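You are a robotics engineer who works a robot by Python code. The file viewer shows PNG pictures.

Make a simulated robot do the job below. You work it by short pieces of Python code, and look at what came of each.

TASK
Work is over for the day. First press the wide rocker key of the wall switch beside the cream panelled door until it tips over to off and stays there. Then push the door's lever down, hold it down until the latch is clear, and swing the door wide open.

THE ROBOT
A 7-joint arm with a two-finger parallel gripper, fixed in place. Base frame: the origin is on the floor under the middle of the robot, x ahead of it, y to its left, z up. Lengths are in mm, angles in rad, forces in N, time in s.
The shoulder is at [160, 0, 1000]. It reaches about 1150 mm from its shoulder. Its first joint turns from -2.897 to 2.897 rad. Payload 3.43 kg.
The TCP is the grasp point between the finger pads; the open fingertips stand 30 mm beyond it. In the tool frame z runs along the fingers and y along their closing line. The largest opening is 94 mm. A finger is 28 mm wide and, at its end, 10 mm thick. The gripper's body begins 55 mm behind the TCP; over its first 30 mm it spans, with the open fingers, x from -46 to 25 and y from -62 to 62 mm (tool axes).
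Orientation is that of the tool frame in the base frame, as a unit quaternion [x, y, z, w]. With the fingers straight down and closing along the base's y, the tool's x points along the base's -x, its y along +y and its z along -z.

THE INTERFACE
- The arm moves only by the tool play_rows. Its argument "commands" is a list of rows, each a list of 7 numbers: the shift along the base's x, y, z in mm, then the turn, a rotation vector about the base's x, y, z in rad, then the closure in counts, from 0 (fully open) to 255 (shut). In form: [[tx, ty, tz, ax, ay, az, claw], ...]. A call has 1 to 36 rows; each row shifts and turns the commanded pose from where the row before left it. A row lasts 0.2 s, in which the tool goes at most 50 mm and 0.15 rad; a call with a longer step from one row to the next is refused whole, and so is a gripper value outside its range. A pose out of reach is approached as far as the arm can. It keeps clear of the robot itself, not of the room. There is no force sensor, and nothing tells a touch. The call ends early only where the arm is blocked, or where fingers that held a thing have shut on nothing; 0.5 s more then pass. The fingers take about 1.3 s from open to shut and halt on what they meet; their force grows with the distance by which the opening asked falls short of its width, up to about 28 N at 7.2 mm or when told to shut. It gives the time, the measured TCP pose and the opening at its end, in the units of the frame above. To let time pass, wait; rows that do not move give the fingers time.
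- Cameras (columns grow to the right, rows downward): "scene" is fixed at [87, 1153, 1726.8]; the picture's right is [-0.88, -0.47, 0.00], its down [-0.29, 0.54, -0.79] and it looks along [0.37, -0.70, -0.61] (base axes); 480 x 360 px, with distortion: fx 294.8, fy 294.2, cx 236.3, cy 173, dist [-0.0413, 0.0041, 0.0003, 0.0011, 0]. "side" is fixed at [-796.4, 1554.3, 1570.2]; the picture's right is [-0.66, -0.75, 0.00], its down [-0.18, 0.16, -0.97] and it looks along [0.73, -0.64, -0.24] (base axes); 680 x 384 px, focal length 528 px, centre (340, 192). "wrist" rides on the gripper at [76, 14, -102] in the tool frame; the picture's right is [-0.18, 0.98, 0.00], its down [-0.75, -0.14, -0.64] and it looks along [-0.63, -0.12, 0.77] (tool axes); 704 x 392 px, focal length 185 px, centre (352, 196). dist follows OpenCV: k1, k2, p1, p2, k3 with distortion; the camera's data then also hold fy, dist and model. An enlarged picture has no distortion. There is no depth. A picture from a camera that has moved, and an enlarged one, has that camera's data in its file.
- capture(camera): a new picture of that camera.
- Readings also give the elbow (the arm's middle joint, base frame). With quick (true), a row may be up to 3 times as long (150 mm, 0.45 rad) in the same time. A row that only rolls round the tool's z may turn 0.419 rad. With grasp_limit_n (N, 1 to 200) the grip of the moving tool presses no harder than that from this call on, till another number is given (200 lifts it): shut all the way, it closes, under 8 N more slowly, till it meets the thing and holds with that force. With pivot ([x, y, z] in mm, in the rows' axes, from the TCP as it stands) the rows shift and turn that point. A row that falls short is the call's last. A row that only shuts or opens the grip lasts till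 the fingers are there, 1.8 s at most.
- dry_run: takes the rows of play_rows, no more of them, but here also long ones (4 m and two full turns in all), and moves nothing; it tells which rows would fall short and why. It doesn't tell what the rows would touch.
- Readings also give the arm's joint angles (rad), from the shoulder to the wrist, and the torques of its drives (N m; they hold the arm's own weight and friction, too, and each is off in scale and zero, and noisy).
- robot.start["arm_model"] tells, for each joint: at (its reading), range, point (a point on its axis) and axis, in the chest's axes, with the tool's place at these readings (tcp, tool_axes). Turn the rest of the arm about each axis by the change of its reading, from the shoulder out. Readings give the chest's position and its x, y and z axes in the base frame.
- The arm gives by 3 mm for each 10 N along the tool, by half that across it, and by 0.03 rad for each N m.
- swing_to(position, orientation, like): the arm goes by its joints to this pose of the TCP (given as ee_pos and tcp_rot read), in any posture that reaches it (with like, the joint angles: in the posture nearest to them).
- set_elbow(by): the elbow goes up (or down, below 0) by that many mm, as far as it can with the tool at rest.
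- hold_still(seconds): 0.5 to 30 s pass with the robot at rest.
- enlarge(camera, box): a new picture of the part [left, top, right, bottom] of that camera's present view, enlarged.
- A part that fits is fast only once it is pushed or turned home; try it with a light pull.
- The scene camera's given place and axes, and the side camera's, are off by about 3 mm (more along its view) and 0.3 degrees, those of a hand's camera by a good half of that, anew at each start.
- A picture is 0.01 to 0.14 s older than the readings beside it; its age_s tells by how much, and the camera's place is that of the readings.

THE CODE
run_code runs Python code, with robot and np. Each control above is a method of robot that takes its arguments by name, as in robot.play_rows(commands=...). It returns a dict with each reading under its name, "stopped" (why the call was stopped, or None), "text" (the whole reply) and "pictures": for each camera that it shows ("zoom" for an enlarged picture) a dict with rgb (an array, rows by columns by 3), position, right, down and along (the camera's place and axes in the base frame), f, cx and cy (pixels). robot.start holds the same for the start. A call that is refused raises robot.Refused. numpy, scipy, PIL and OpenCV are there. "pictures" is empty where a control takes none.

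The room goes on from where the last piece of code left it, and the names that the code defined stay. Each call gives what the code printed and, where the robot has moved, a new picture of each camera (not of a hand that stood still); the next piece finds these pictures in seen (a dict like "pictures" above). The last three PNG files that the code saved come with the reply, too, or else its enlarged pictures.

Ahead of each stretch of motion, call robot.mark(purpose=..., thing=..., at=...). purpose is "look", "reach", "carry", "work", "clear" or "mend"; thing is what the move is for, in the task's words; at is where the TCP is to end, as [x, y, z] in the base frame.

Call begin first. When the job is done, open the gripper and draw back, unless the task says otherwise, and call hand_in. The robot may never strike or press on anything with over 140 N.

Request:
begin()

```text
The code runs in /workdir/runs/start0.
t: 0.0
ee_pos: [438.6, 214.6, 1370.9]
tcp_rot: [0.0, 1.0, 0.0, 0.0]
opening: 94.0
joint angles: [-0.553, -0.255, 0.075, 1.731, 0.019, 1.665, 0.627]
joint torques: [-0.37, -6.49, 0.67, -13.08, -0.19, -0.3, -0.15]
elbow: [84.9, -42.8, 1494.2]
chest position: [161.4, -0.1, 998.6]
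chest axes: [[1.0, 0.0004, -0.0003], [-0.0004, 1.0, 0.0], [0.0003, 0.0, 1.0]]
at 0 s; pictures: scene, wrist, side
```

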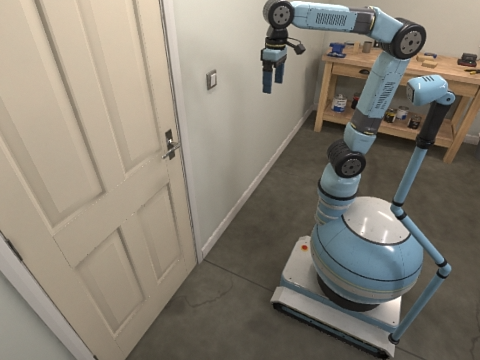

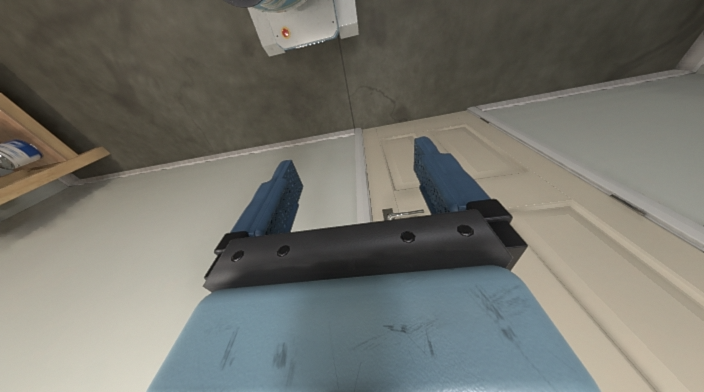

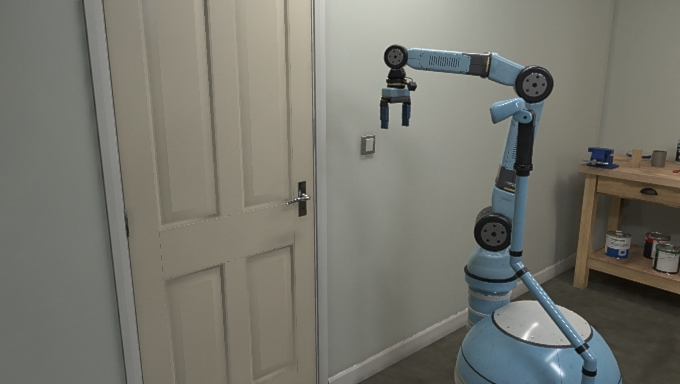

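```python
import json
from PIL import Image
print(robot.start.keys())
print(robot.start['arm_model'])
for k,v in robot.start['pictures'].items():
    print(k,{a:b for a,b in v.items() if a!='rgb'})
print(robot.start['text'])
z1=robot.enlarge(camera='side',box=[340,120,400,170])
z2=robot.enlarge(camera='scene',box=[185,55,245,105])
z3=robot.enlarge(camera='side',box=[265,170,335,230])
for z in (z1,z2,z3):
    print({a:b for a,b in z['pictures']['zoom'].items() if a!='rgb'}, z['pictures']['zoom']['rgb'].shape)
```

```text
dict_keys(['stopped', 'text', 't', 'ee_pos', 'tcp_rot', 'opening', 'joint angles', 'joint torques', 'elbow', 'chest position', 'chest axes', 'pictures', 'arm_model'])
{'at': [-0.55292, -0.25552, 0.0747, 1.73154, 0.01902, 1.66504, 0.62657], 'range': [[-2.86234, 2.86234], [-1.46608, 2.05949], [-2.56563, 2.56563], [0.03491, 2.56563], [-2.86234, 2.86234], [-2.00713, 2.00713], [-3.00197, 3.00197]], 'point': [[-0.3, 0.0, -158.5], [-0.3, 0.0, 1.5], [-32.5, -19.9, 146.1], [-74.2, -41.7, 494.3], [36.1, 39.2, 550.3], [278.3, 214.6, 578.6], [278.3, 214.6, 508.6]], 'axis': [[0.0003, 0.0, -1.0], [-0.5251, 0.851, -0.0002], [-0.2154, -0.1327, 0.9675], [-0.5851, 0.8107, -0.0191], [0.8062, 0.5841, 0.0943], [-0.5867, 0.8098, -0.0001], [0.0003, 0.0, -1.0]], 'slides': [False, False, False, False, False, False, False], 'tcp': [278.3, 214.6, 373.6], 'tool_axes': [[-1.0, -0.0003, -0.0003], [-0.0003, 1.0, 0.0], [0.0003, 0.0, -1.0]]}
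scene {'position': array([  87. , 1153. , 1726.8]), 'right': array([-0.8845, -0.4666,  0.    ]), 'down': array([-0.2851,  0.5404, -0.7917]), 'along': array([ 0.3694, -0.7002, -0.611 ]), 'f': 294.8, 'cx': 236.3, 'cy': 173.0, 'fy': 294.2, 'dist': array([-0.0413,  0.0041,  0.0003,  0.0011,  0.    ]), 'model': 'radial', 'age_s': 0.049}
wrist {'position': array([ 363.3,  229.3, 1473.4]), 'right': array([0.1827, 0.9831, 0.001 ]), 'down': array([ 0.7529, -0.1406,  0.643 ]), 'along': array([ 0.6323, -0.1167, -0.7659]), 'f': 185.0, 'cx': 352.0, 'cy': 196.0, 'age_s': 0.027}
side {'position': array([-796.4, 1554.3, 1570.2]), 'right': array([-0.6579, -0.7531,  0.    ]), 'down': array([-0.1842,  0.161 , -0.9696]), 'along': array([ 0.7302, -0.6379, -0.2447]), 'f': 527.5, 'cx': 340.0, 'cy': 192.0, 'age_s': 0.066}
t: 0.0
ee_pos: [438.6, 214.6, 1370.9]
tcp_rot: [0.0, 1.0, 0.0, 0.0]
opening: 94.0
joint angles: [-0.553, -0.255, 0.075, 1.731, 0.019, 1.665, 0.627]
joint torques: [-0.37, -6.49, 0.67, -13.08, -0.19, -0.3, -0.15]
elbow: [84.9, -42.8, 1494.2]
chest position: [161.4, -0.1, 998.6]
chest axes: [[1.0, 0.0004, -0.0003], [-0.0004, 1.0, 0.0], [0.0003, 0.0, 1.0]]
{'position': array([-796.4, 1554.3, 1570.2]), 'right': array([-0.6579, -0.7531,  0.    ]), 'down': array([-0.1842,  0.161 , -0.9696]), 'along': array([ 0.7302, -0.6379, -0.2447]), 'f': 4051.3, 'cx': 109.6, 'cy': 553.0, 'age_s': 0.066} (384, 680, 3)
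{'position': array([  87. , 1153. , 1726.8]), 'right': array([-0.8845, -0.4666,  0.    ]), 'down': array([-0.2851,  0.5404, -0.7917]), 'along': array([ 0.3694, -0.7002, -0.611 ]), 'f': 2071.8, 'cx': 391.4, 'cy': 838.0, 'age_s': 0.049} (358, 480, 3)
{'position': array([-796.4, 1554.3, 1570.2]), 'right': array([-0.6579, -0.7531,  0.    ]), 'down': array([-0.1842,  0.161 , -0.9696]), 'along': array([ 0.7302, -0.6379, -0.2447]), 'f': 3376.1, 'cx': 596.0, 'cy': 140.8, 'age_s': 0.066} (384, 680, 3)
at 0 s; pictures: 002_zoom.png, 003_zoom.png, 004_zoom.png
```

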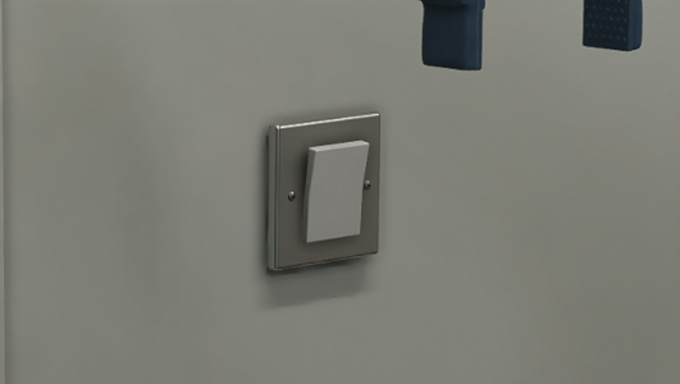

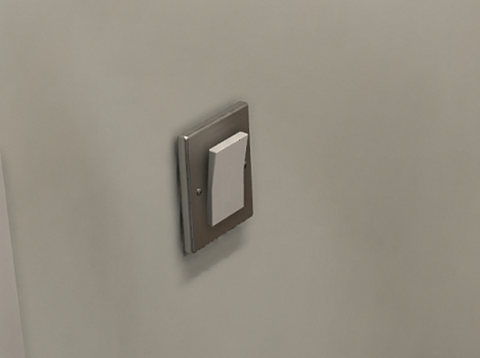

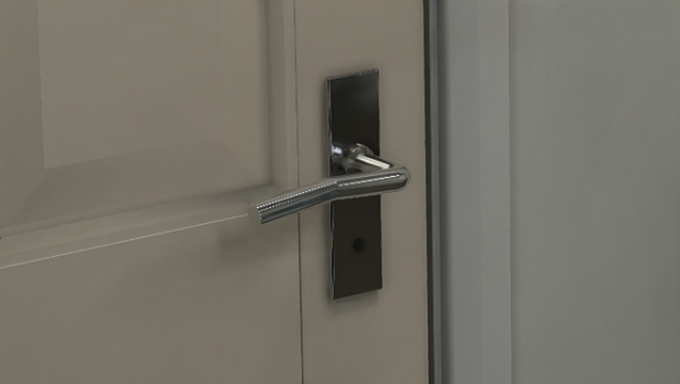

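```python
import cv2
Z={}
def zoom(name,cam,box,scale=2):
    z=robot.enlarge(camera=cam,box=box)['pictures']['zoom']
    Z[name]=z
    im=Image.fromarray(z['rgb']); im=im.resize((im.width*scale,im.height*scale),Image.LANCZOS); im.save(name+'.png')
    return z
Z['sw_side']=z1['pictures']['zoom'];Z['sw_scene']=z2['pictures']['zoom'];Z['lv_side']=z3['pictures']['zoom']
zoom('lv_scene','scene',[145,122,200,168])
zoom('lv_side2','side',[268,177,330,220])
zoom('sw_side2','side',[350,130,386,160])
```

```text
at 0 s; pictures: lv_scene.png, lv_side2.png, sw_side2.png
```

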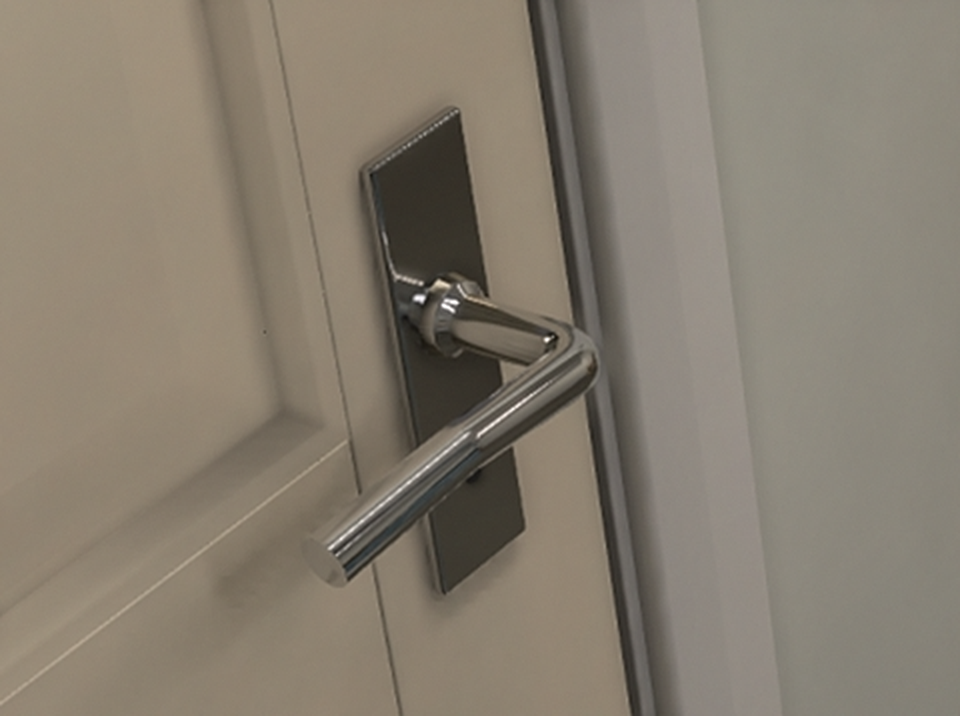

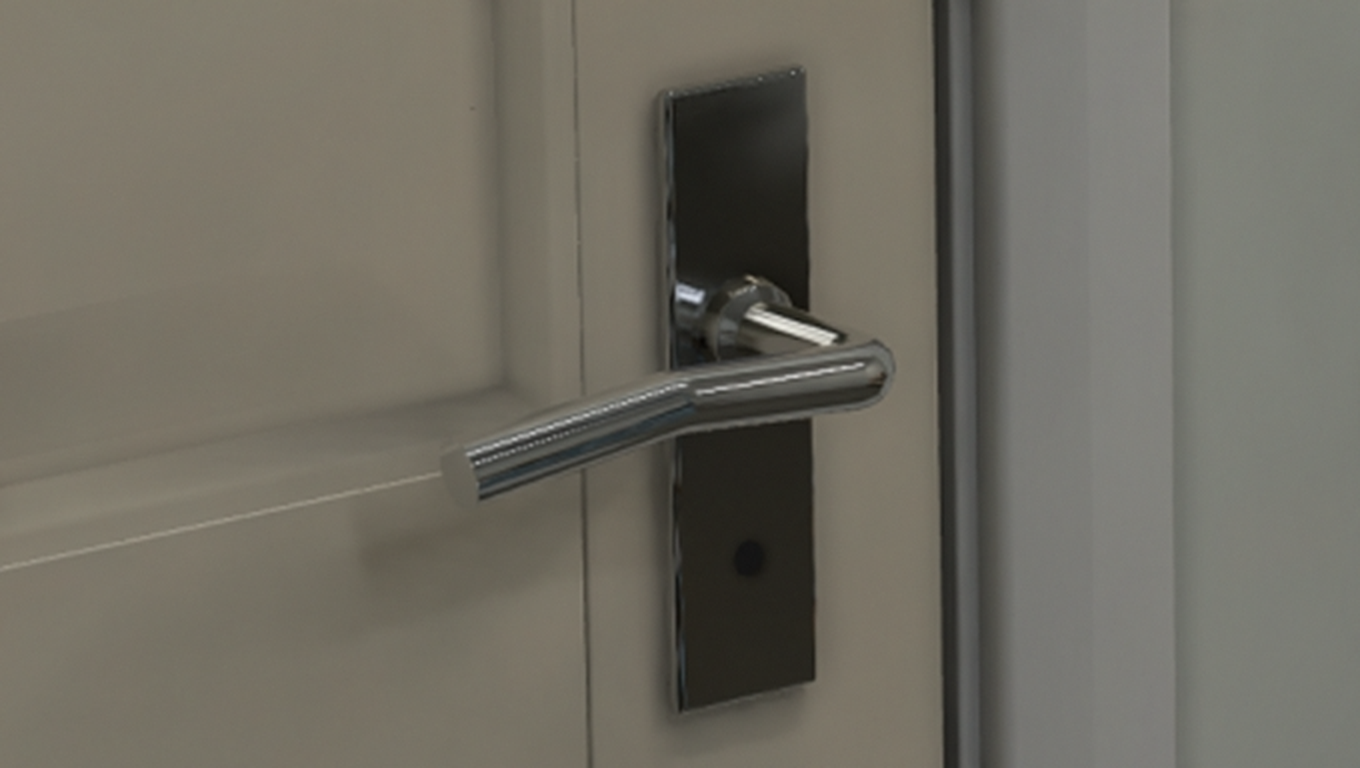

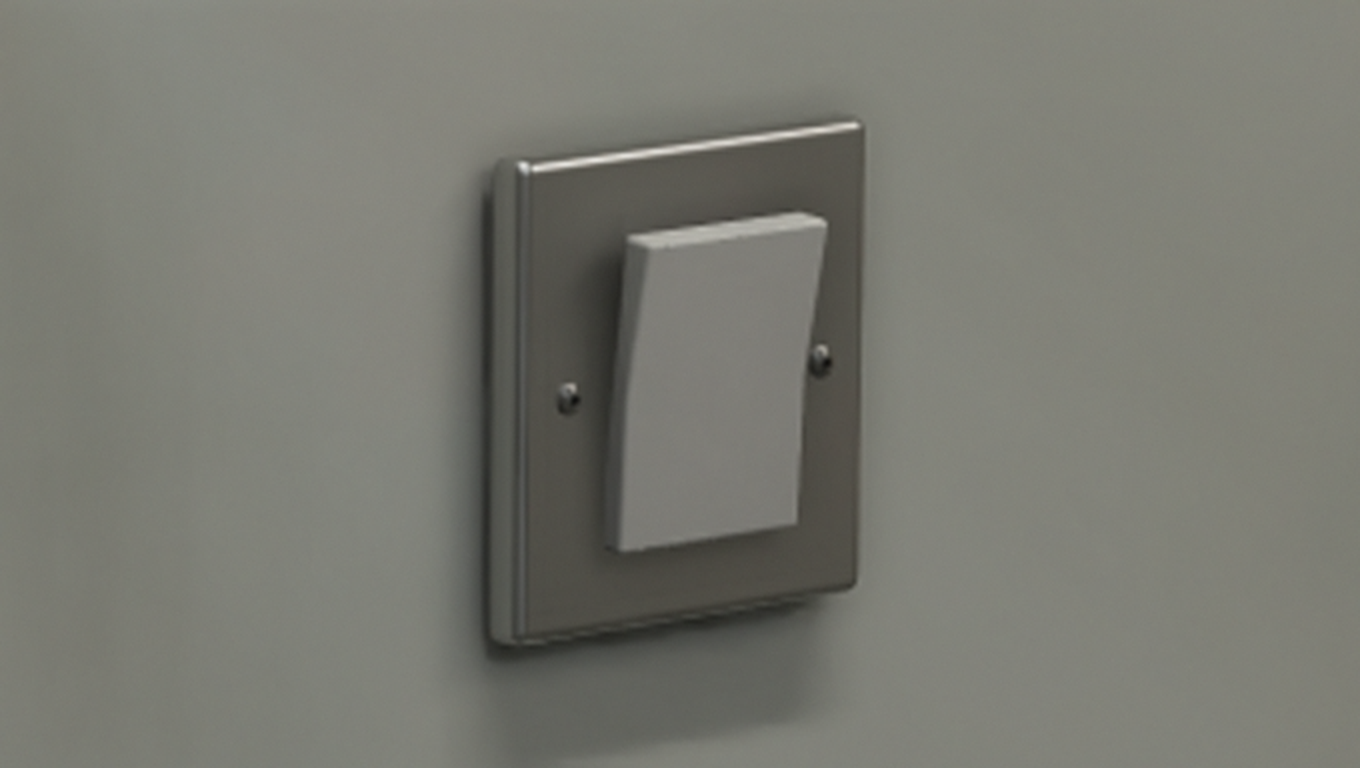

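```python
zoom('sw_scene2','scene',[196,64,228,94])
zoom('hg_scene','scene',[0,220,60,280])
zoom('hg_side','side',[100,200,160,250])
```

```text
at 0 s; pictures: sw_scene2.png, hg_scene.png, hg_side.png
```

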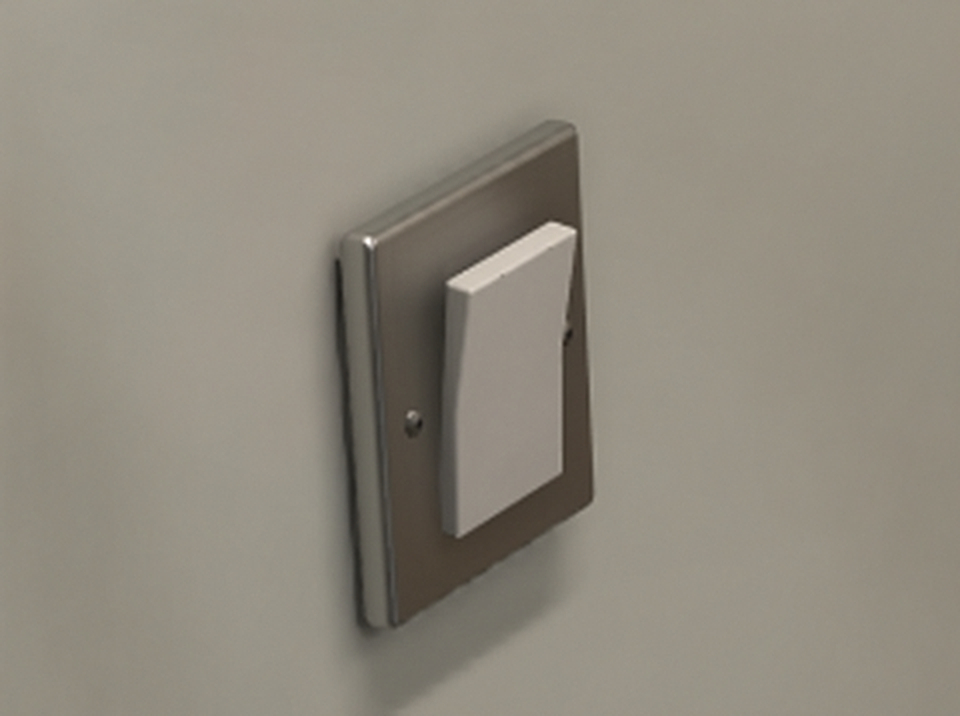

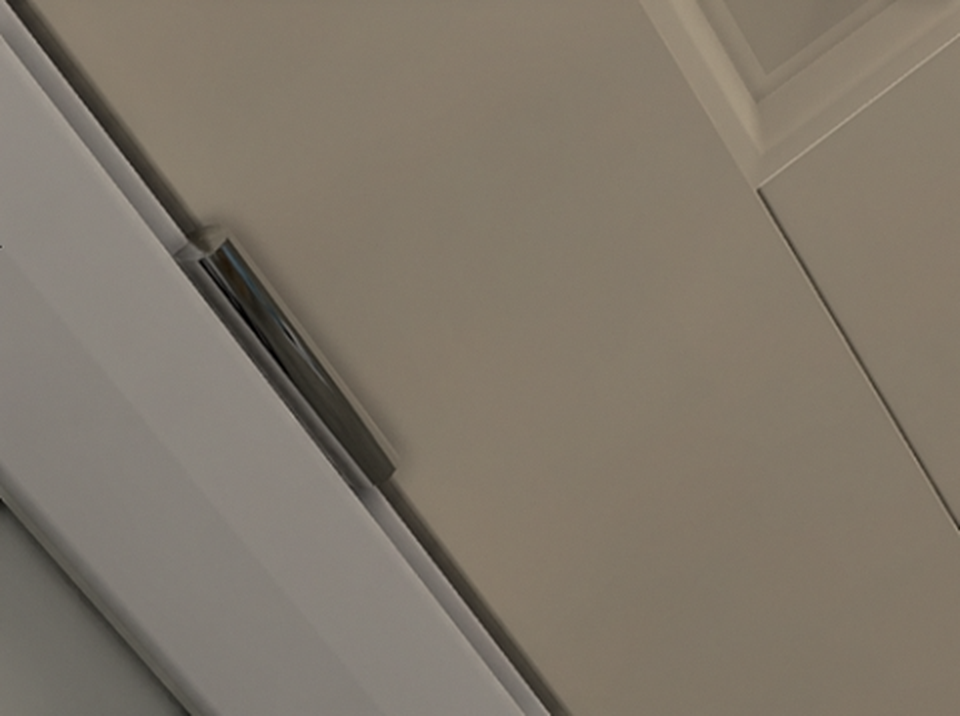

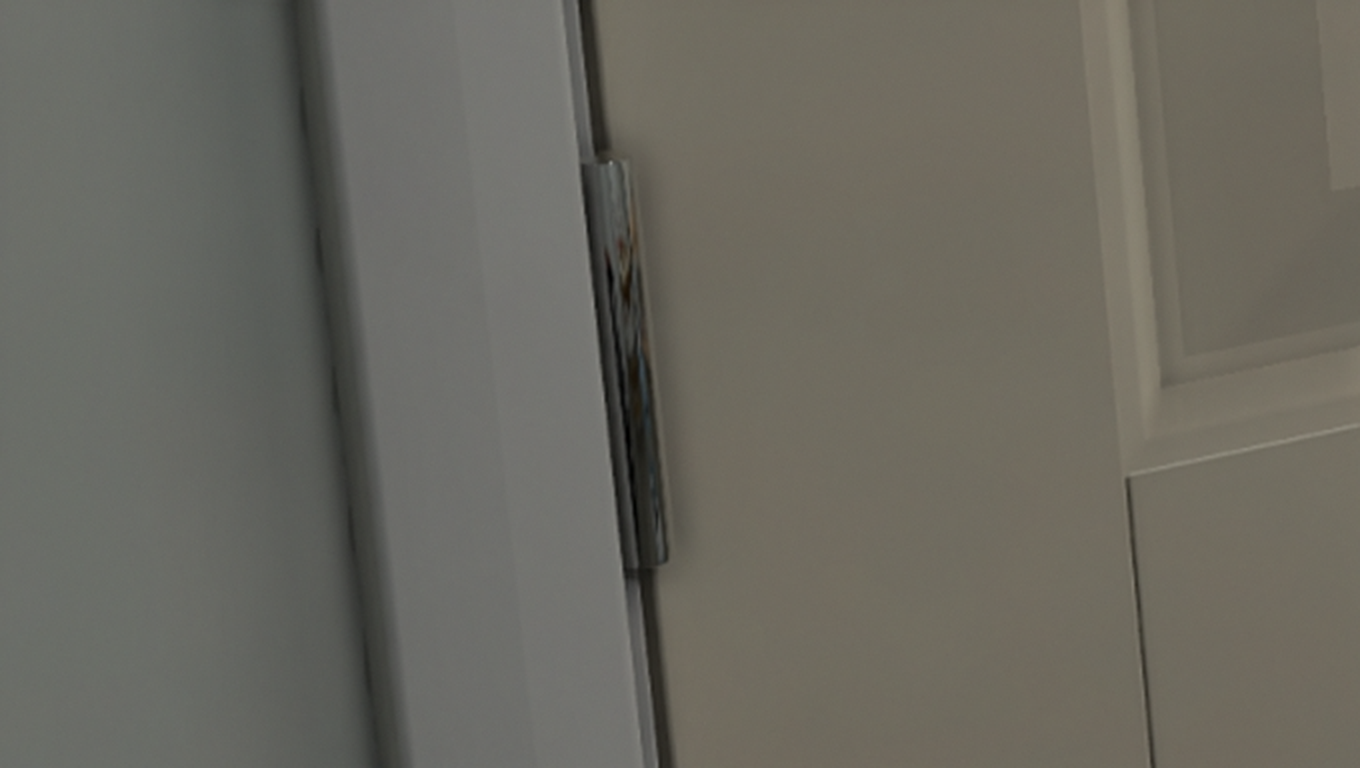

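```python
def ray(p,u,v,s=1):
    # pixel coords in an image upscaled by s
    u=(u+0.5)/s-0.5*0; v=(v+0.5)/s-0.5*0
    u-=0.5/s; v-=0.5/s
    x=(u-p['cx'])/p['f']; y=(v-p['cy'])/p.get('fy',p['f'])
    if 'dist' in p and p.get('dist') is not None:
        K=np.array([[p['f'],0,p['cx']],[0,p['fy'],p['cy']],[0,0,1]])
        x,y=cv2.undistortPoints(np.array([[[u,v]]],float),K,np.array(p['dist']))[0,0]
    d=np.array(p['right'])*x+np.array(p['down'])*y+np.array(p['along'])
    return np.array(p['position'],float),d/np.linalg.norm(d)
def tri(*rays):
    A=np.zeros((3,3));b=np.zeros(3)
    for o,d in rays:
        M=np.eye(3)-np.outer(d,d);A+=M;b+=M@o
    X=np.linalg.solve(A,b)
    return X,[float(np.linalg.norm((np.eye(3)-np.outer(d,d))@(X-o))) for o,d in rays]
def proj(p,X):
    d=np.array(X,float)-p['position']
    c=np.array([d@p['right'],d@p['down'],d@p['along']])
    x,y=c[0]/c[2],c[1]/c[2]
    if p.get('dist') is not None:
        k1,k2,p1,p2,k3=p['dist'];r2=x*x+y*y;f=1+k1*r2+k2*r2*r2+k3*r2**3
        x,y=x*f+2*p1*x*y+p2*(r2+2*x*x),y*f+p1*(r2+2*y*y)+2*p2*x*y
    return np.array([p['cx']+p['f']*x,p['cy']+p.get('fy',p['f'])*y])
np.set_printoptions(precision=1,suppress=True)
pts={
'key TL':('sw_scene2',470,293,'sw_side2',648,250),
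'key TR':('sw_scene2',576,232,'sw_side2',827,222),
'key BL':('sw_scene2',458,537,'sw_side2',620,551),
'key BR':('sw_scene2',562,472,'sw_side2',797,523),
'key ML':('sw_scene2',455,415,'sw_side2',627,402),
'screwL':('sw_scene2',414,423,'sw_side2',569,398),
'plate TL':('sw_scene2',373,245,'sw_side2',526,170),
'plate TR':('sw_scene2',577,128,'sw_side2',862,125),
'plate BR':('sw_scene2',594,500,'sw_side2',857,587),
'plate BL':('sw_scene2',397,626,'sw_side2',522,640),
'lv tip':('lv_scene',324,560,'lv_side2',459,476),
'lv bend':('lv_scene',466,447,'lv_side2',688,402),
'lv elbow':('lv_scene',570,360,'lv_side2',862,372),
'lv rose':('lv_scene',455,315,'lv_side2',752,318),
'bp TL':('lv_scene',369,174,'lv_side2',672,97),
'bp TR':('lv_scene',459,108,'lv_side2',805,68),
'bp BL':('lv_scene',444,595,'lv_side2',682,712),
'bp BR':('lv_scene',525,529,'lv_side2',815,681),
'panel corner':('lv_scene',348,439,'lv_side2',583,447),
'hinge top':('hg_scene',210,241,'hg_side',610,158),
'hinge bot':('hg_scene',378,470,'hg_side',648,563),
'panel corner2':('hg_scene',758,190,'hg_side',1127,477),
}
P={}
for k,(a,u,v,b,u2,v2) in pts.items():
    X,e=tri(ray(Z[a],u,v,2),ray(Z[b],u2,v2,2));P[k]=X
    print(k,X,np.round(e,1))
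```

```text
key TL [ 856.9  -46.4 1227. ] [0.8 0.8]
key TR [ 856.   -88.1 1227.5] [0.3 0.3]
key BL [ 863.2  -46.7 1173.9] [0.7 0.7]
key BR [ 862.8  -89.  1174. ] [0.6 0.6]
key ML [ 863.1  -47.9 1199.8] [0.8 0.8]
screwL [ 866.2  -37.  1201.2] [0.7 0.7]
plate TL [ 867.2  -27.1 1241.3] [0.6 0.6]
plate TR [ 866.9 -107.5 1241.7] [0.7 0.7]
plate BR [ 867.6 -109.  1159.9] [0.9 0.9]
plate BL [ 867.8  -28.1 1160. ] [0.9 0.9]
lv tip [ 836.   402.3 1022.8] [2.3 2.3]
lv bend [ 827.8  347.4 1030.9] [0.9 0.9]
lv elbow [ 832.7  294.3 1027.9] [1.4 1.4]
lv rose [ 871.1  296.4 1033.2] [1.2 1.2]
bp TL [ 879.7  311.9 1085.7] [0.8 0.8]
bp TR [ 878.3  273.9 1087.5] [1.7 1.7]
bp BL [880.  311.2 940.5] [1.7 1.7]
bp BR [879.8 272.3 940.6] [2.1 2.1]
panel corner [ 886.7  332.5 1006.3] [1.9 1.9]
hinge top [ 889.   996.8 1096. ] [3.2 3.2]
hinge bot [ 890.9  997.1 1006.1] [3.1 3.1]
panel corner2 [ 891.8  892.4 1002.5] [2.8 2.8]
at 0 s; pictures: none, as the robot has not moved
```

```python
from PIL import ImageDraw
def overlay(name,pts3,scale=2,out=None,p=None):
    z=p if p is not None else Z[name]
    im=Image.fromarray(z['rgb']); im=im.resize((im.width*scale,im.height*scale),Image.LANCZOS)
    d=ImageDraw.Draw(im)
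    for X in pts3:
        u,v=proj(z,X)*scale
        d.ellipse([u-3,v-3,u+3,v+3],outline=(255,0,0))
    im.save((out or name)+'.png')
zoom('g_scene','scene',[250,55,296,100]); zoom('g_side','side',[372,92,420,135])
tcp=np.array(robot.start['ee_pos'])
tips=[tcp+np.array([sx*14,sy*w,-30]) for sx in(-1,1) for sy in (-1,1) for w in (47,57)]
overlay('g_scene',tips);overlay('g_side',tips)
for t in tips: print(t,proj(Z['g_scene'],t)*2,proj(Z['g_side'],t)*2)
zoom('w0','wrist',[340,95,520,235])
```

```text
[ 424.6  167.6 1340.9] [609.5 444.9] [919.2 624.7]
[ 424.6  157.6 1340.9] [625.2 430.8] [953.5 620.5]
[ 424.6  261.6 1340.9] [451.4 588. ] [584.8 665.9]
[ 424.6  271.6 1340.9] [433.3 604.3] [547.9 670.4]
[ 452.6  167.6 1340.9] [494.9 424.1] [811.8 611.3]
[ 452.6  157.6 1340.9] [511.2 410.2] [846.1 607.2]
[ 452.6  261.6 1340.9] [330.9 564.2] [477.7 651.6]
[ 452.6  271.6 1340.9] [312.2 580.3] [440.8 656. ]
at 0 s; pictures: g_scene.png, g_side.png, w0.png
```

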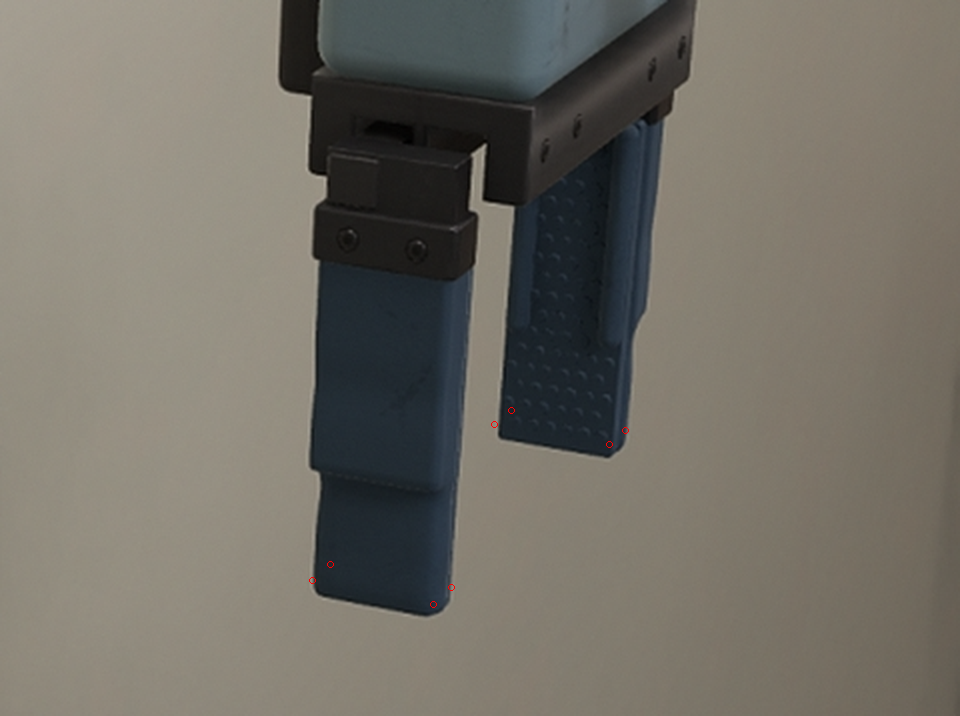

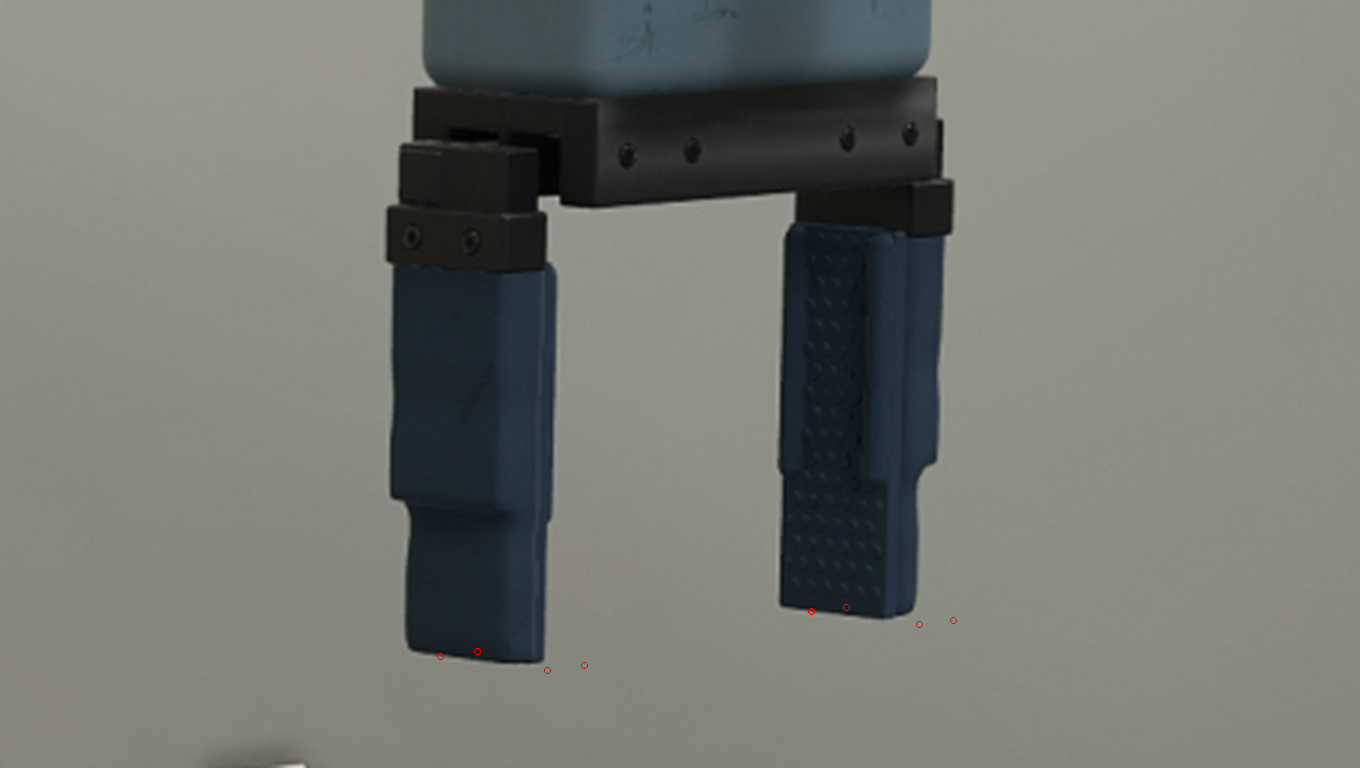

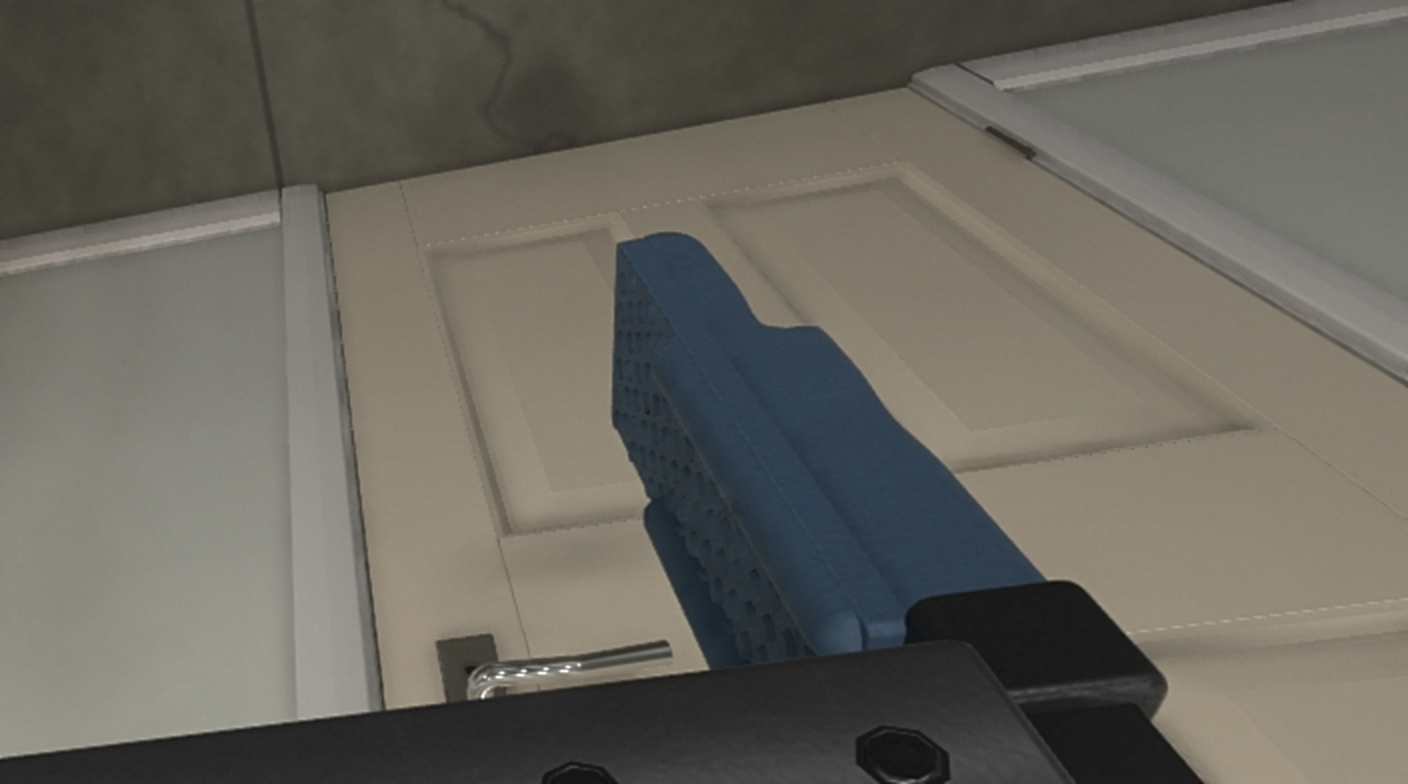

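```python
from scipy.spatial.transform import Rotation as Rot
from scipy.optimize import least_squares
def corr(p,c):
    R=Rot.from_rotvec(c[:3]).as_matrix()
    q=dict(p)
    for k in('right','down','along'): q[k]=R@np.array(p[k])
    q['position']=np.array(p['position'])+c[3:6]
    return q
known=[('g_scene',[424.6,167.6,1340.9],(610,458)),('g_scene',[452.6,167.6,1340.9],(498,437)),('g_scene',[424.6,261.6,1340.9],(451,602)),
       ('g_side',[424.6,167.6,1340.9],(886,618)),('g_side',[452.6,167.6,1340.9],(779,605)),('g_side',[424.6,261.6,1340.9],(546,660))]
keys=[k for k in pts if not k.startswith('lv')]
def camof(n): return 'scene' if 'scene' in n else 'side'
def res(x):
    C={'scene':x[:6],'side':x[6:12]};r=[]
    for c in C.values(): r+=list(c[:3]/0.004)+list(c[3:]/3)
    for n,X,uv in known:
        p=corr(Z[n],C[camof(n)]); r+=list((proj(p,X)-np.array(uv)/2)/p['f']/0.0006)
    Q={}
    for k in keys:
        a,u,v,b,u2,v2=pts[k]
        r1=ray(corr(Z[a],C['scene']),u,v,2);r2=ray(corr(Z[b],C['side']),u2,v2,2)
        n=np.cross(r1[1],r2[1]);n/=np.linalg.norm(n)
        r.append((r1[0]-r2[0])@n/1.0);Q[k]=tri(r1,r2)[0]
    r.append((Q['panel corner'][2]-Q['panel corner2'][2])/0.7)
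    return np.array(r)
s=least_squares(res,np.zeros(12),x_scale=[.004]*3+[3]*3+[.004]*3+[3]*3)
CC={'scene':s.x[:6],'side':s.x[6:]}
print(s.cost,[ (np.degrees(c[:3]).round(2).tolist(),c[3:]) for c in CC.values()])
for k,(a,u,v,b,u2,v2) in pts.items():
    X,e=tri(ray(corr(Z[a],CC['scene']),u,v,2),ray(corr(Z[b],CC['side']),u2,v2,2));P[k]=X
    print(k,X,np.round(e,1), proj(Z['w0'],X)*2)
am=robot.start['arm_model']
chest=np.array(robot.start['chest position']);CA=np.array(robot.start['chest axes']).T
q0=np.array(am['at']);rng=np.array(am['range'])
def fk(q,allp=False):
    R=np.eye(3);t=np.zeros(3);ps=[]
    for i in range(7):
        a=np.array(am['axis'][i]);a/=np.linalg.norm(a);p=np.array(am['point'][i])
        ps.append(CA@(R@p+t)+chest)
        Ri=Rot.from_rotvec(a*(q[i]-q0[i])).as_matrix()
        t=R@(p-Ri@p)+t;R=R@Ri
    pos=CA@(R@np.array(am['tcp'])+t)+chest;Rt=CA@R@np.array(am['tool_axes']).T
    return (pos,Rt,ps) if allp else (pos,Rt)
print(fk(np.zeros(7),True))
```

```text
4.101340070901234 [([-0.03, -0.1, 0.01], array([ 0.3, -1.5,  1.2])), ([-0.01, 0.07, -0.16], array([-1.2, -0.7,  0.1]))]
key TL [ 874.2  -73.8 1220.1] [0.2 0.2] [-117.1 1061.5]
key TR [ 873.3 -116.2 1220.6] [0.2 0.2] [-192.4 1068.5]
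key BL [ 880.4  -73.7 1166.2] [0. 0.] [-86. 972.]
key BR [ 880.  -116.8 1166.3] [0.1 0.1] [-156.3  978.9]
key ML [ 880.4  -75.1 1192.4] [0.1 0.1] [-100.7 1016.7]
screwL [ 883.7  -64.2 1193.8] [0. 0.] [ -80.4 1020.2]
plate TL [ 885.   -54.4 1234.5] [0. 0.] [ -81.8 1095.3]
plate TR [ 884.6 -136.2 1235. ] [0.2 0.2] [-226.5 1108.2]
plate BR [ 884.9 -137.2 1152. ] [0.1 0.1] [-177.2  963.5]
plate BL [ 885.   -54.7 1152.1] [0. 0.] [-46.2 950.2]
lv tip [ 849.7  386.  1014.3] [0.4 0.4] [659.2 644.8]
lv bend [ 841.6  330.1 1022.4] [0.9 0.9] [570.2 656.8]
lv elbow [ 847.   275.8 1019.2] [0.2 0.2] [480.8 670.3]
lv rose [ 886.4  277.5 1024.3] [0.5 0.5] [487.8 717.8]
bp TL [ 895.6  292.8 1077.3] [0.9 0.9] [528.1 790.3]
bp TR [ 894.5  253.9 1079. ] [0.1 0.1] [464.4 798.7]
bp BL [894.6 293.3 930.8] [0.2 0.2] [489.2 624.2]
bp BR [894.6 253.5 930.7] [0.3 0.3] [433.7 631.5]
panel corner [901.9 314.5 997.2] [0. 0.] [537.9 695.7]
hinge top [ 896.8  990.9 1092.1] [0.2 0.2] [1888.8  660.3]
hinge bot [ 898.6  991.2 1001.5] [0.1 0.1] [1702.6  552.9]
panel corner2 [900.9 885.1 997. ] [0.1 0.1] [1491.8  576. ]
(array([ 161. ,   -0.1, 2145.1]), array([[ 1., -0., -0.],
       [ 0.,  1.,  0.],
       [ 0., -0.,  1.]]), [array([161.1,  -0.1, 840.1]), array([ 161.1,   -0.1, 1000.1]), array([ 161.1,   -0.2, 1149.6]), array([ 203.9,   -0.1, 1498.3]), array([ 161. ,   -0.1, 1639.8]), array([ 161. ,   -0.1, 1940.1]), array([ 161. ,   -0.1, 2010.1])])
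at 0 s; pictures: none, as the robot has not moved
```

```python
def Rtool(yaw=0.,roll=0.,pitch=0.):
    R0=np.array([[0,-1,0],[0,0,-1],[1,0,0]],float).T  # columns x,y,z
    return (Rot.from_euler('z',yaw)*Rot.from_euler('x',roll)*Rot.from_euler('y',pitch)).as_matrix()@R0
def ik(pos,R,qs,w=0.02):
    def f(q):
        p,Rt=fk(q)
        return np.r_[(p-pos)/100,Rot.from_matrix(Rt@R.T).as_rotvec()*3,(q-qs)*w]
    s=least_squares(f,np.clip(qs,rng[:,0]+1e-3,rng[:,1]-1e-3),bounds=(rng[:,0],rng[:,1]))
    return s.x,np.linalg.norm(f(s.x)[:6])
np.set_printoptions(precision=2,suppress=True,linewidth=160)
qA,e=ik(np.array([770,-95,1212]),Rtool(),q0);print(qA,e,fk(qA,True)[2][3])
for g in ([0.15,0.2,0,1.9,0,-0.6,1.57],[0.15,0.2,0,1.9,0,-0.6,-1.57]):
    q,e=ik(np.array([770,-95,1212]),Rtool(),np.array(g));print(q,e,fk(q,True)[2][3])
    q,e=ik(np.array([845,355,1020]),Rtool(),q);print(q,e,fk(q,True)[2][3])
    q,e=ik(np.array([845,335,965]),Rtool(roll=-0.75),q);print(q,e,fk(q,True)[2][3])
```

```text
[-0.16  0.07 -0.41  2.3  -0.34 -0.82 -1.31] 0.0007495398815199011 [ 234.65   -5.24 1494.69]
[ 0.08  0.06 -0.16  2.3  -0.33 -0.82 -1.33] 0.0006759874706509279 [ 232.95  -12.35 1494.81]
[-0.58  0.64  0.07  1.96  0.71 -1.17 -1.95] 0.00035818461325749985 [ 436.07  183.7  1375.15]
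[-0.7   0.72 -0.12  1.99  0.67 -1.18 -2.52] 9.956439338271523e-05 [ 439.51  229.02 1346.58]
[ 0.21  0.06 -0.02  2.3  -0.32 -0.81 -1.35] 0.00016068755405962692 [ 232.06  -16.11 1494.83]
[-0.49  0.64  0.19  1.96  0.69 -1.21 -2.  ] 0.00035519184710095636 [ 451.34  163.22 1373.11]
[-0.61  0.72 -0.    1.99  0.66 -1.22 -2.58] 9.76993689699948e-05 [ 455.37  206.45 1347.65]
at 0 s; pictures: none, as the robot has not moved
```

```python
cur={'p':np.array(robot.start['ee_pos'],float),'R':Rot.from_quat(robot.start['tcp_rot']).as_matrix()}
def mkrows(poses,start=None):
    p,R=(cur['p'],cur['R']) if start is None else start
    rows=[]
    for pp,RR,g in poses:
        rows.append([float(v) for v in np.r_[pp-p,Rot.from_matrix(RR@R.T).as_rotvec()]]+[int(round(g))]);p,R=pp,RR
    return rows
def stats(rows):
    a=np.array(rows);return len(a),np.linalg.norm(a[:,:3],axis=1).max().round(1),np.linalg.norm(a[:,3:6],axis=1).max().round(3)
LOG=[]
def play(poses,**kw):
    rows=mkrows(poses)
    r=robot.play_rows(commands=rows,**kw)
    cur['p'],cur['R']=np.array(poses[-1][0],float),poses[-1][1]
    LOG.append(r)
    print(r['text'])
    print('err pos',np.array(r['ee_pos'])-cur['p'],'rot',np.round(Rot.from_matrix(Rot.from_quat(r['tcp_rot']).as_matrix()@cur['R'].T).as_rotvec(),4).tolist())
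    return r
def trap(n,a=3,b=None):
    b=a if b is None else b
    v=np.array([min(1,(i+.5)/a if a else 1,(n-i-.5)/b if b else 1) for i in range(n)]);return np.cumsum(v)/v.sum()
pA=np.array([780,-95,1212.])
qA,_=ik(pA,Rtool(),np.array([0.2,0.06,0,2.3,-0.3,-0.8,-1.35]))
poses=[]
S=trap(21,3)
for i,s in enumerate(S):
    q=q0+(qA-q0)*s;p,R=fk(q)
    print(p,q)
    pl=cur['p']+(pA-cur['p'])*s
    poses.append((pl,R if s<0.9999 else Rtool(),min(255,255*(i+1)/10)))
rows=mkrows(poses);print(stats(rows))
q=q0
for p,R,g in poses:
    q,e=ik(p,R,q);print(p,q,round(e,4))
d=robot.dry_run(commands=rows);print(d)
```

```text
[ 446.13  214.76 1368.86] [-0.55 -0.25  0.07  1.74  0.02  1.64  0.61]
[ 465.32  214.58 1359.31] [-0.52 -0.24  0.07  1.75  0.01  1.57  0.55]
[ 497.03  212.28 1344.14] [-0.49 -0.23  0.07  1.78 -0.01  1.46  0.46]
[ 534.27  206.33 1327.16] [-0.45 -0.21  0.06  1.81 -0.03  1.32  0.35]
[ 570.2   197.15 1311.55] [-0.4  -0.19  0.06  1.84 -0.05  1.18  0.24]
[ 604.39  185.02 1297.3 ] [-0.36 -0.17  0.05  1.87 -0.06  1.05  0.13]
[ 636.46  170.27 1284.39] [-0.32 -0.15  0.05  1.9  -0.08  0.91  0.02]
[ 666.09  153.26 1272.78] [-0.28 -0.14  0.04  1.93 -0.1   0.77 -0.09]
[ 692.99  134.35 1262.43] [-0.23 -0.12  0.04  1.96 -0.12  0.63 -0.2 ]
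[ 716.94  113.91 1253.28] [-0.19 -0.1   0.03  1.99 -0.14  0.5  -0.31]
[ 737.76   92.31 1245.25] [-0.15 -0.08  0.03  2.02 -0.16  0.36 -0.42]
[ 755.33   69.9  1238.28] [-0.11 -0.06  0.02  2.05 -0.18  0.22 -0.53]
[ 769.55   47.02 1232.28] [-0.06 -0.04  0.02  2.08 -0.19  0.08 -0.64]
[ 780.38   23.97 1227.18] [-0.02 -0.02  0.01  2.11 -0.21 -0.05 -0.75]
[ 787.81    1.02 1222.9 ] [ 0.02 -0.01  0.01  2.14 -0.23 -0.19 -0.86]
[ 791.84  -21.56 1219.37] [ 0.06  0.01  0.    2.17 -0.25 -0.33 -0.96]
[ 792.53  -43.58 1216.52] [ 0.11  0.03 -0.    2.2  -0.27 -0.47 -1.07]
[ 789.91  -64.85 1214.3 ] [ 0.15  0.05 -0.    2.23 -0.29 -0.6  -1.18]
[ 785.28  -81.88 1212.88] [ 0.19  0.07 -0.01  2.26 -0.3  -0.72 -1.28]
[ 781.45  -91.76 1212.2 ] [ 0.21  0.07 -0.01  2.27 -0.31 -0.79 -1.33]
[ 780.  -95. 1212.] [ 0.21  0.08 -0.01  2.28 -0.31 -0.81 -1.35]
(21, np.float64(27.1), np.float64(0.139))
[ 441.76  211.73 1369.43] [-0.55 -0.26  0.07  1.74  0.02  1.65  0.61] 0.0
[ 451.24  203.13 1365.01] [-0.55 -0.28  0.05  1.77  0.    1.59  0.56] 0.0
[ 467.05  188.8  1357.66] [-0.55 -0.3   0.01  1.8  -0.02  1.5   0.47] 0.0
[ 486.02  171.6  1348.83] [-0.55 -0.32 -0.03  1.85 -0.05  1.39  0.37] 0.0
[ 504.98  154.4  1340.  ] [-0.56 -0.34 -0.07  1.89 -0.09  1.28  0.27] 0.0
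[ 523.95  137.2  1331.18] [-0.56 -0.36 -0.11  1.94 -0.13  1.16  0.17] 0.0
[ 542.92  120.   1322.35] [-0.56 -0.38 -0.15  1.99 -0.17  1.05  0.08] 0.0
[ 561.88  102.8  1313.52] [-0.57 -0.39 -0.19  2.03 -0.22  0.92 -0.01] 0.0
[ 580.85   85.6  1304.69] [-0.57 -0.39 -0.23  2.07 -0.28  0.8  -0.09] 0.0
[ 599.82   68.4  1295.86] [-0.57 -0.39 -0.27  2.12 -0.34  0.67 -0.16] 0.0
[ 618.78   51.2  1287.04] [-0.56 -0.38 -0.31  2.16 -0.41  0.53 -0.23] 0.0
[ 637.75   34.   1278.21] [-0.53 -0.36 -0.34  2.19 -0.49  0.39 -0.28] 0.0
[ 656.72   16.8  1269.38] [-0.47 -0.33 -0.34  2.23 -0.58  0.23 -0.32] 0.0001
[ 675.68   -0.4  1260.55] [-0.32 -0.28 -0.27  2.25 -0.67  0.06 -0.35] 0.0002
[ 694.65  -17.6  1251.72] [-0.05 -0.22 -0.1   2.28 -0.59 -0.12 -0.53] 0.0005
[ 713.62  -34.8  1242.9 ] [ 0.08 -0.17 -0.03  2.29 -0.45 -0.29 -0.79] 0.0003
[ 732.58  -52.   1234.07] [ 0.13 -0.1  -0.02  2.3  -0.37 -0.44 -0.98] 0.0001
[ 751.55  -69.2  1225.24] [ 0.15 -0.03 -0.03  2.3  -0.34 -0.59 -1.14] 0.0001
[ 767.36  -83.53 1217.89] [ 0.16  0.03 -0.04  2.29 -0.32 -0.71 -1.26] 0.0001
[ 776.84  -92.13 1213.47] [ 0.17  0.07 -0.05  2.28 -0.32 -0.79 -1.32] 0.0
[ 780.  -95. 1212.] [ 0.17  0.08 -0.06  2.28 -0.32 -0.81 -1.34] 0.0
{'stopped': None, 'text': 'every row is in reach', 'every row is in reach': '', 'pictures': {}}
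at 0 s; pictures: scene, wrist, side
```

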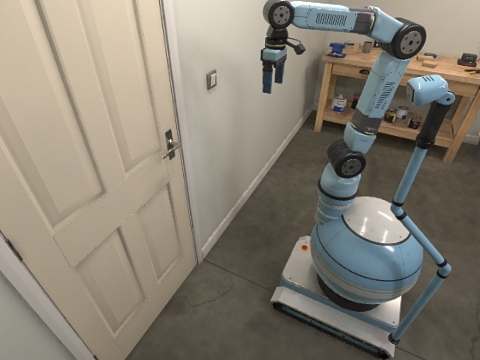

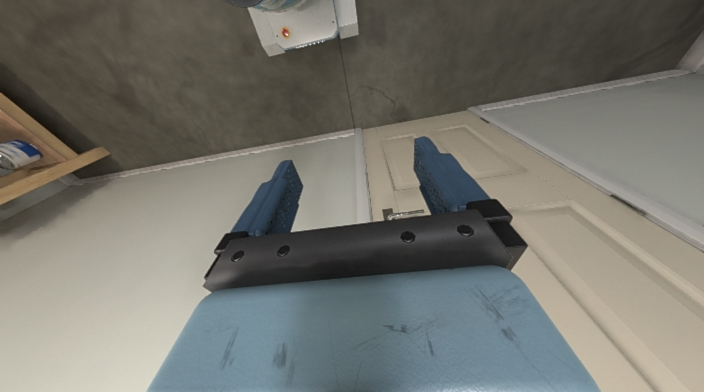

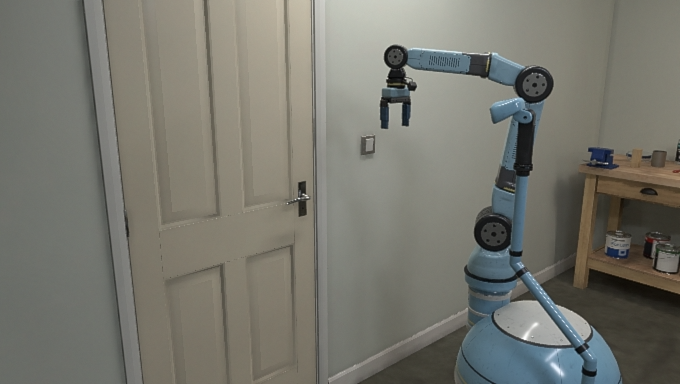

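```python
poses=[]
for i,s in enumerate(S):
    q=q0+(qA-q0)*s;p,R=fk(q)
    pl=cur['p']+(pA-cur['p'])*s
    p=p.copy();p[0]=0.8*p[0]+0.2*pl[0];p[0]=min(p[0],780)
    if s>0.9999:p,R=pA,Rtool()
    poses.append((p,R,min(255,255*(i+1)/10)))
rows=mkrows(poses);print(stats(rows))
d=robot.dry_run(commands=rows);print(d['text'])
if 'every row' in d['text']:
    robot.mark(purpose='reach',thing='wide rocker key of the wall switch',at=pA.tolist())
    r=play(poses)
```

```text
(21, np.float64(38.1), np.float64(0.139))
every row is in reach
t: 6.6
ee_pos: [780.3, -93.8, 1213.6]
tcp_rot: [0.501, -0.498, 0.5, -0.5]
opening: 0.0
joint angles: [0.77, 0.089, 0.571, 2.272, -0.284, -0.791, -1.417]
joint torques: [-0.13, -16.42, 1.5, -12.23, -0.15, -1.43, -0.11]
elbow: [235.8, -39.4, 1493.1]
joints allow a turn about the tool's z of: [6.283, -1.571]
chest position: [161.6, -0.2, 998.6]
chest axes: [[1.0, 0.0002, -0.0005], [-0.0002, 1.0, 0.0], [0.0005, 0.0, 1.0]]
err pos [0.3 1.2 1.6] rot [-0.003, -0.001, 0.003]
at 7 s; pictures: scene, wrist, side
```

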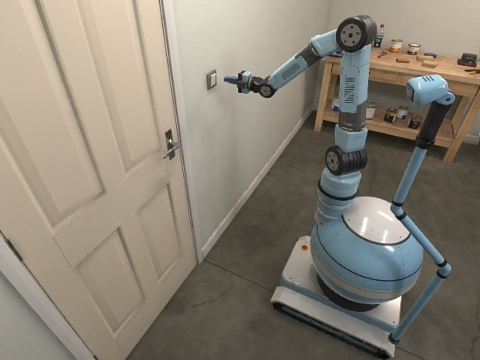

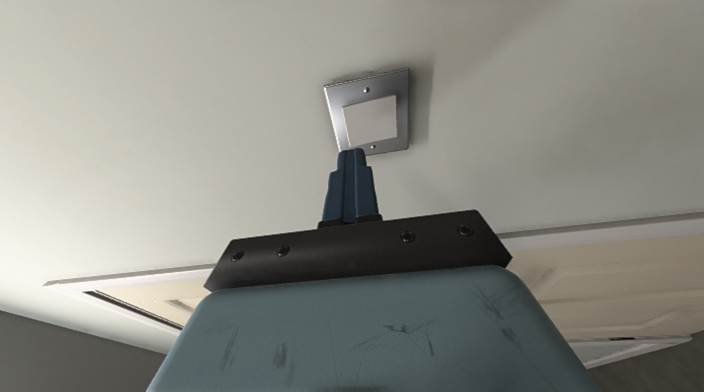

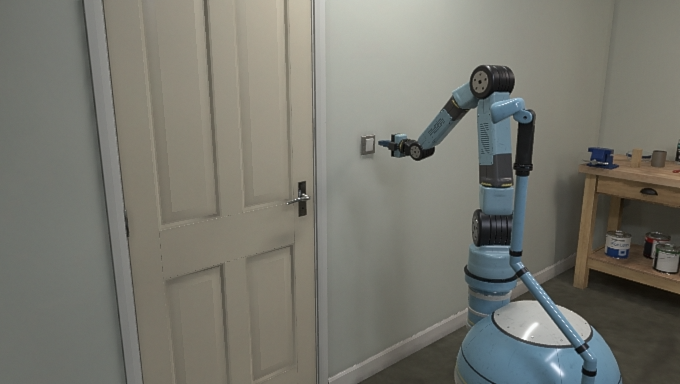

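```python
rA=r
zoom('w1','wrist',[310,60,430,175]);zoom('s1_scene','scene',[200,62,250,98]);zoom('s1_side','side',[356,128,410,162])
def tool2base(r,v): return np.array(r['ee_pos'])+Rot.from_quat(r['tcp_rot']).apply(v)
tips=[tool2base(rA,[sx*14,w,30]) for sx in(-1,1) for w in (-10,0,10)]
kp=[P[k] for k in P if k.startswith(('key','plate','screw'))]
for n in('s1_scene','s1_side'): overlay(n,tips+kp,p=corr(Z[n],CC[camof(n)]))
overlay('w1',tips+kp)
for t in tips: print(t,proj(corr(Z['s1_scene'],CC['scene']),t)*2,proj(corr(Z['s1_side'],CC['side']),t)*2,proj(Z['w1'],t)*2)
```

```text
[ 810.25  -79.68 1223.59] [447.13 306.29] [566.88 281.75] [526.43 812.32]
[ 810.26  -79.71 1213.59] [448.26 344.83] [565.99 333.11] [603.47 800.21]
[ 810.27  -79.74 1203.59] [449.38 383.05] [565.11 384.36] [681.69 787.92]
[ 810.33 -107.68 1223.67] [500.57 272.38] [668.03 267.05] [473.86 612.73]
[ 810.34 -107.71 1213.67] [501.46 310.54] [667.05 318.03] [560.01 597.44]
[ 810.35 -107.74 1203.67] [502.34 348.39] [666.06 368.9 ] [647.62 581.88]
at 7 s; pictures: s1_scene.png, s1_side.png, w1.png
```

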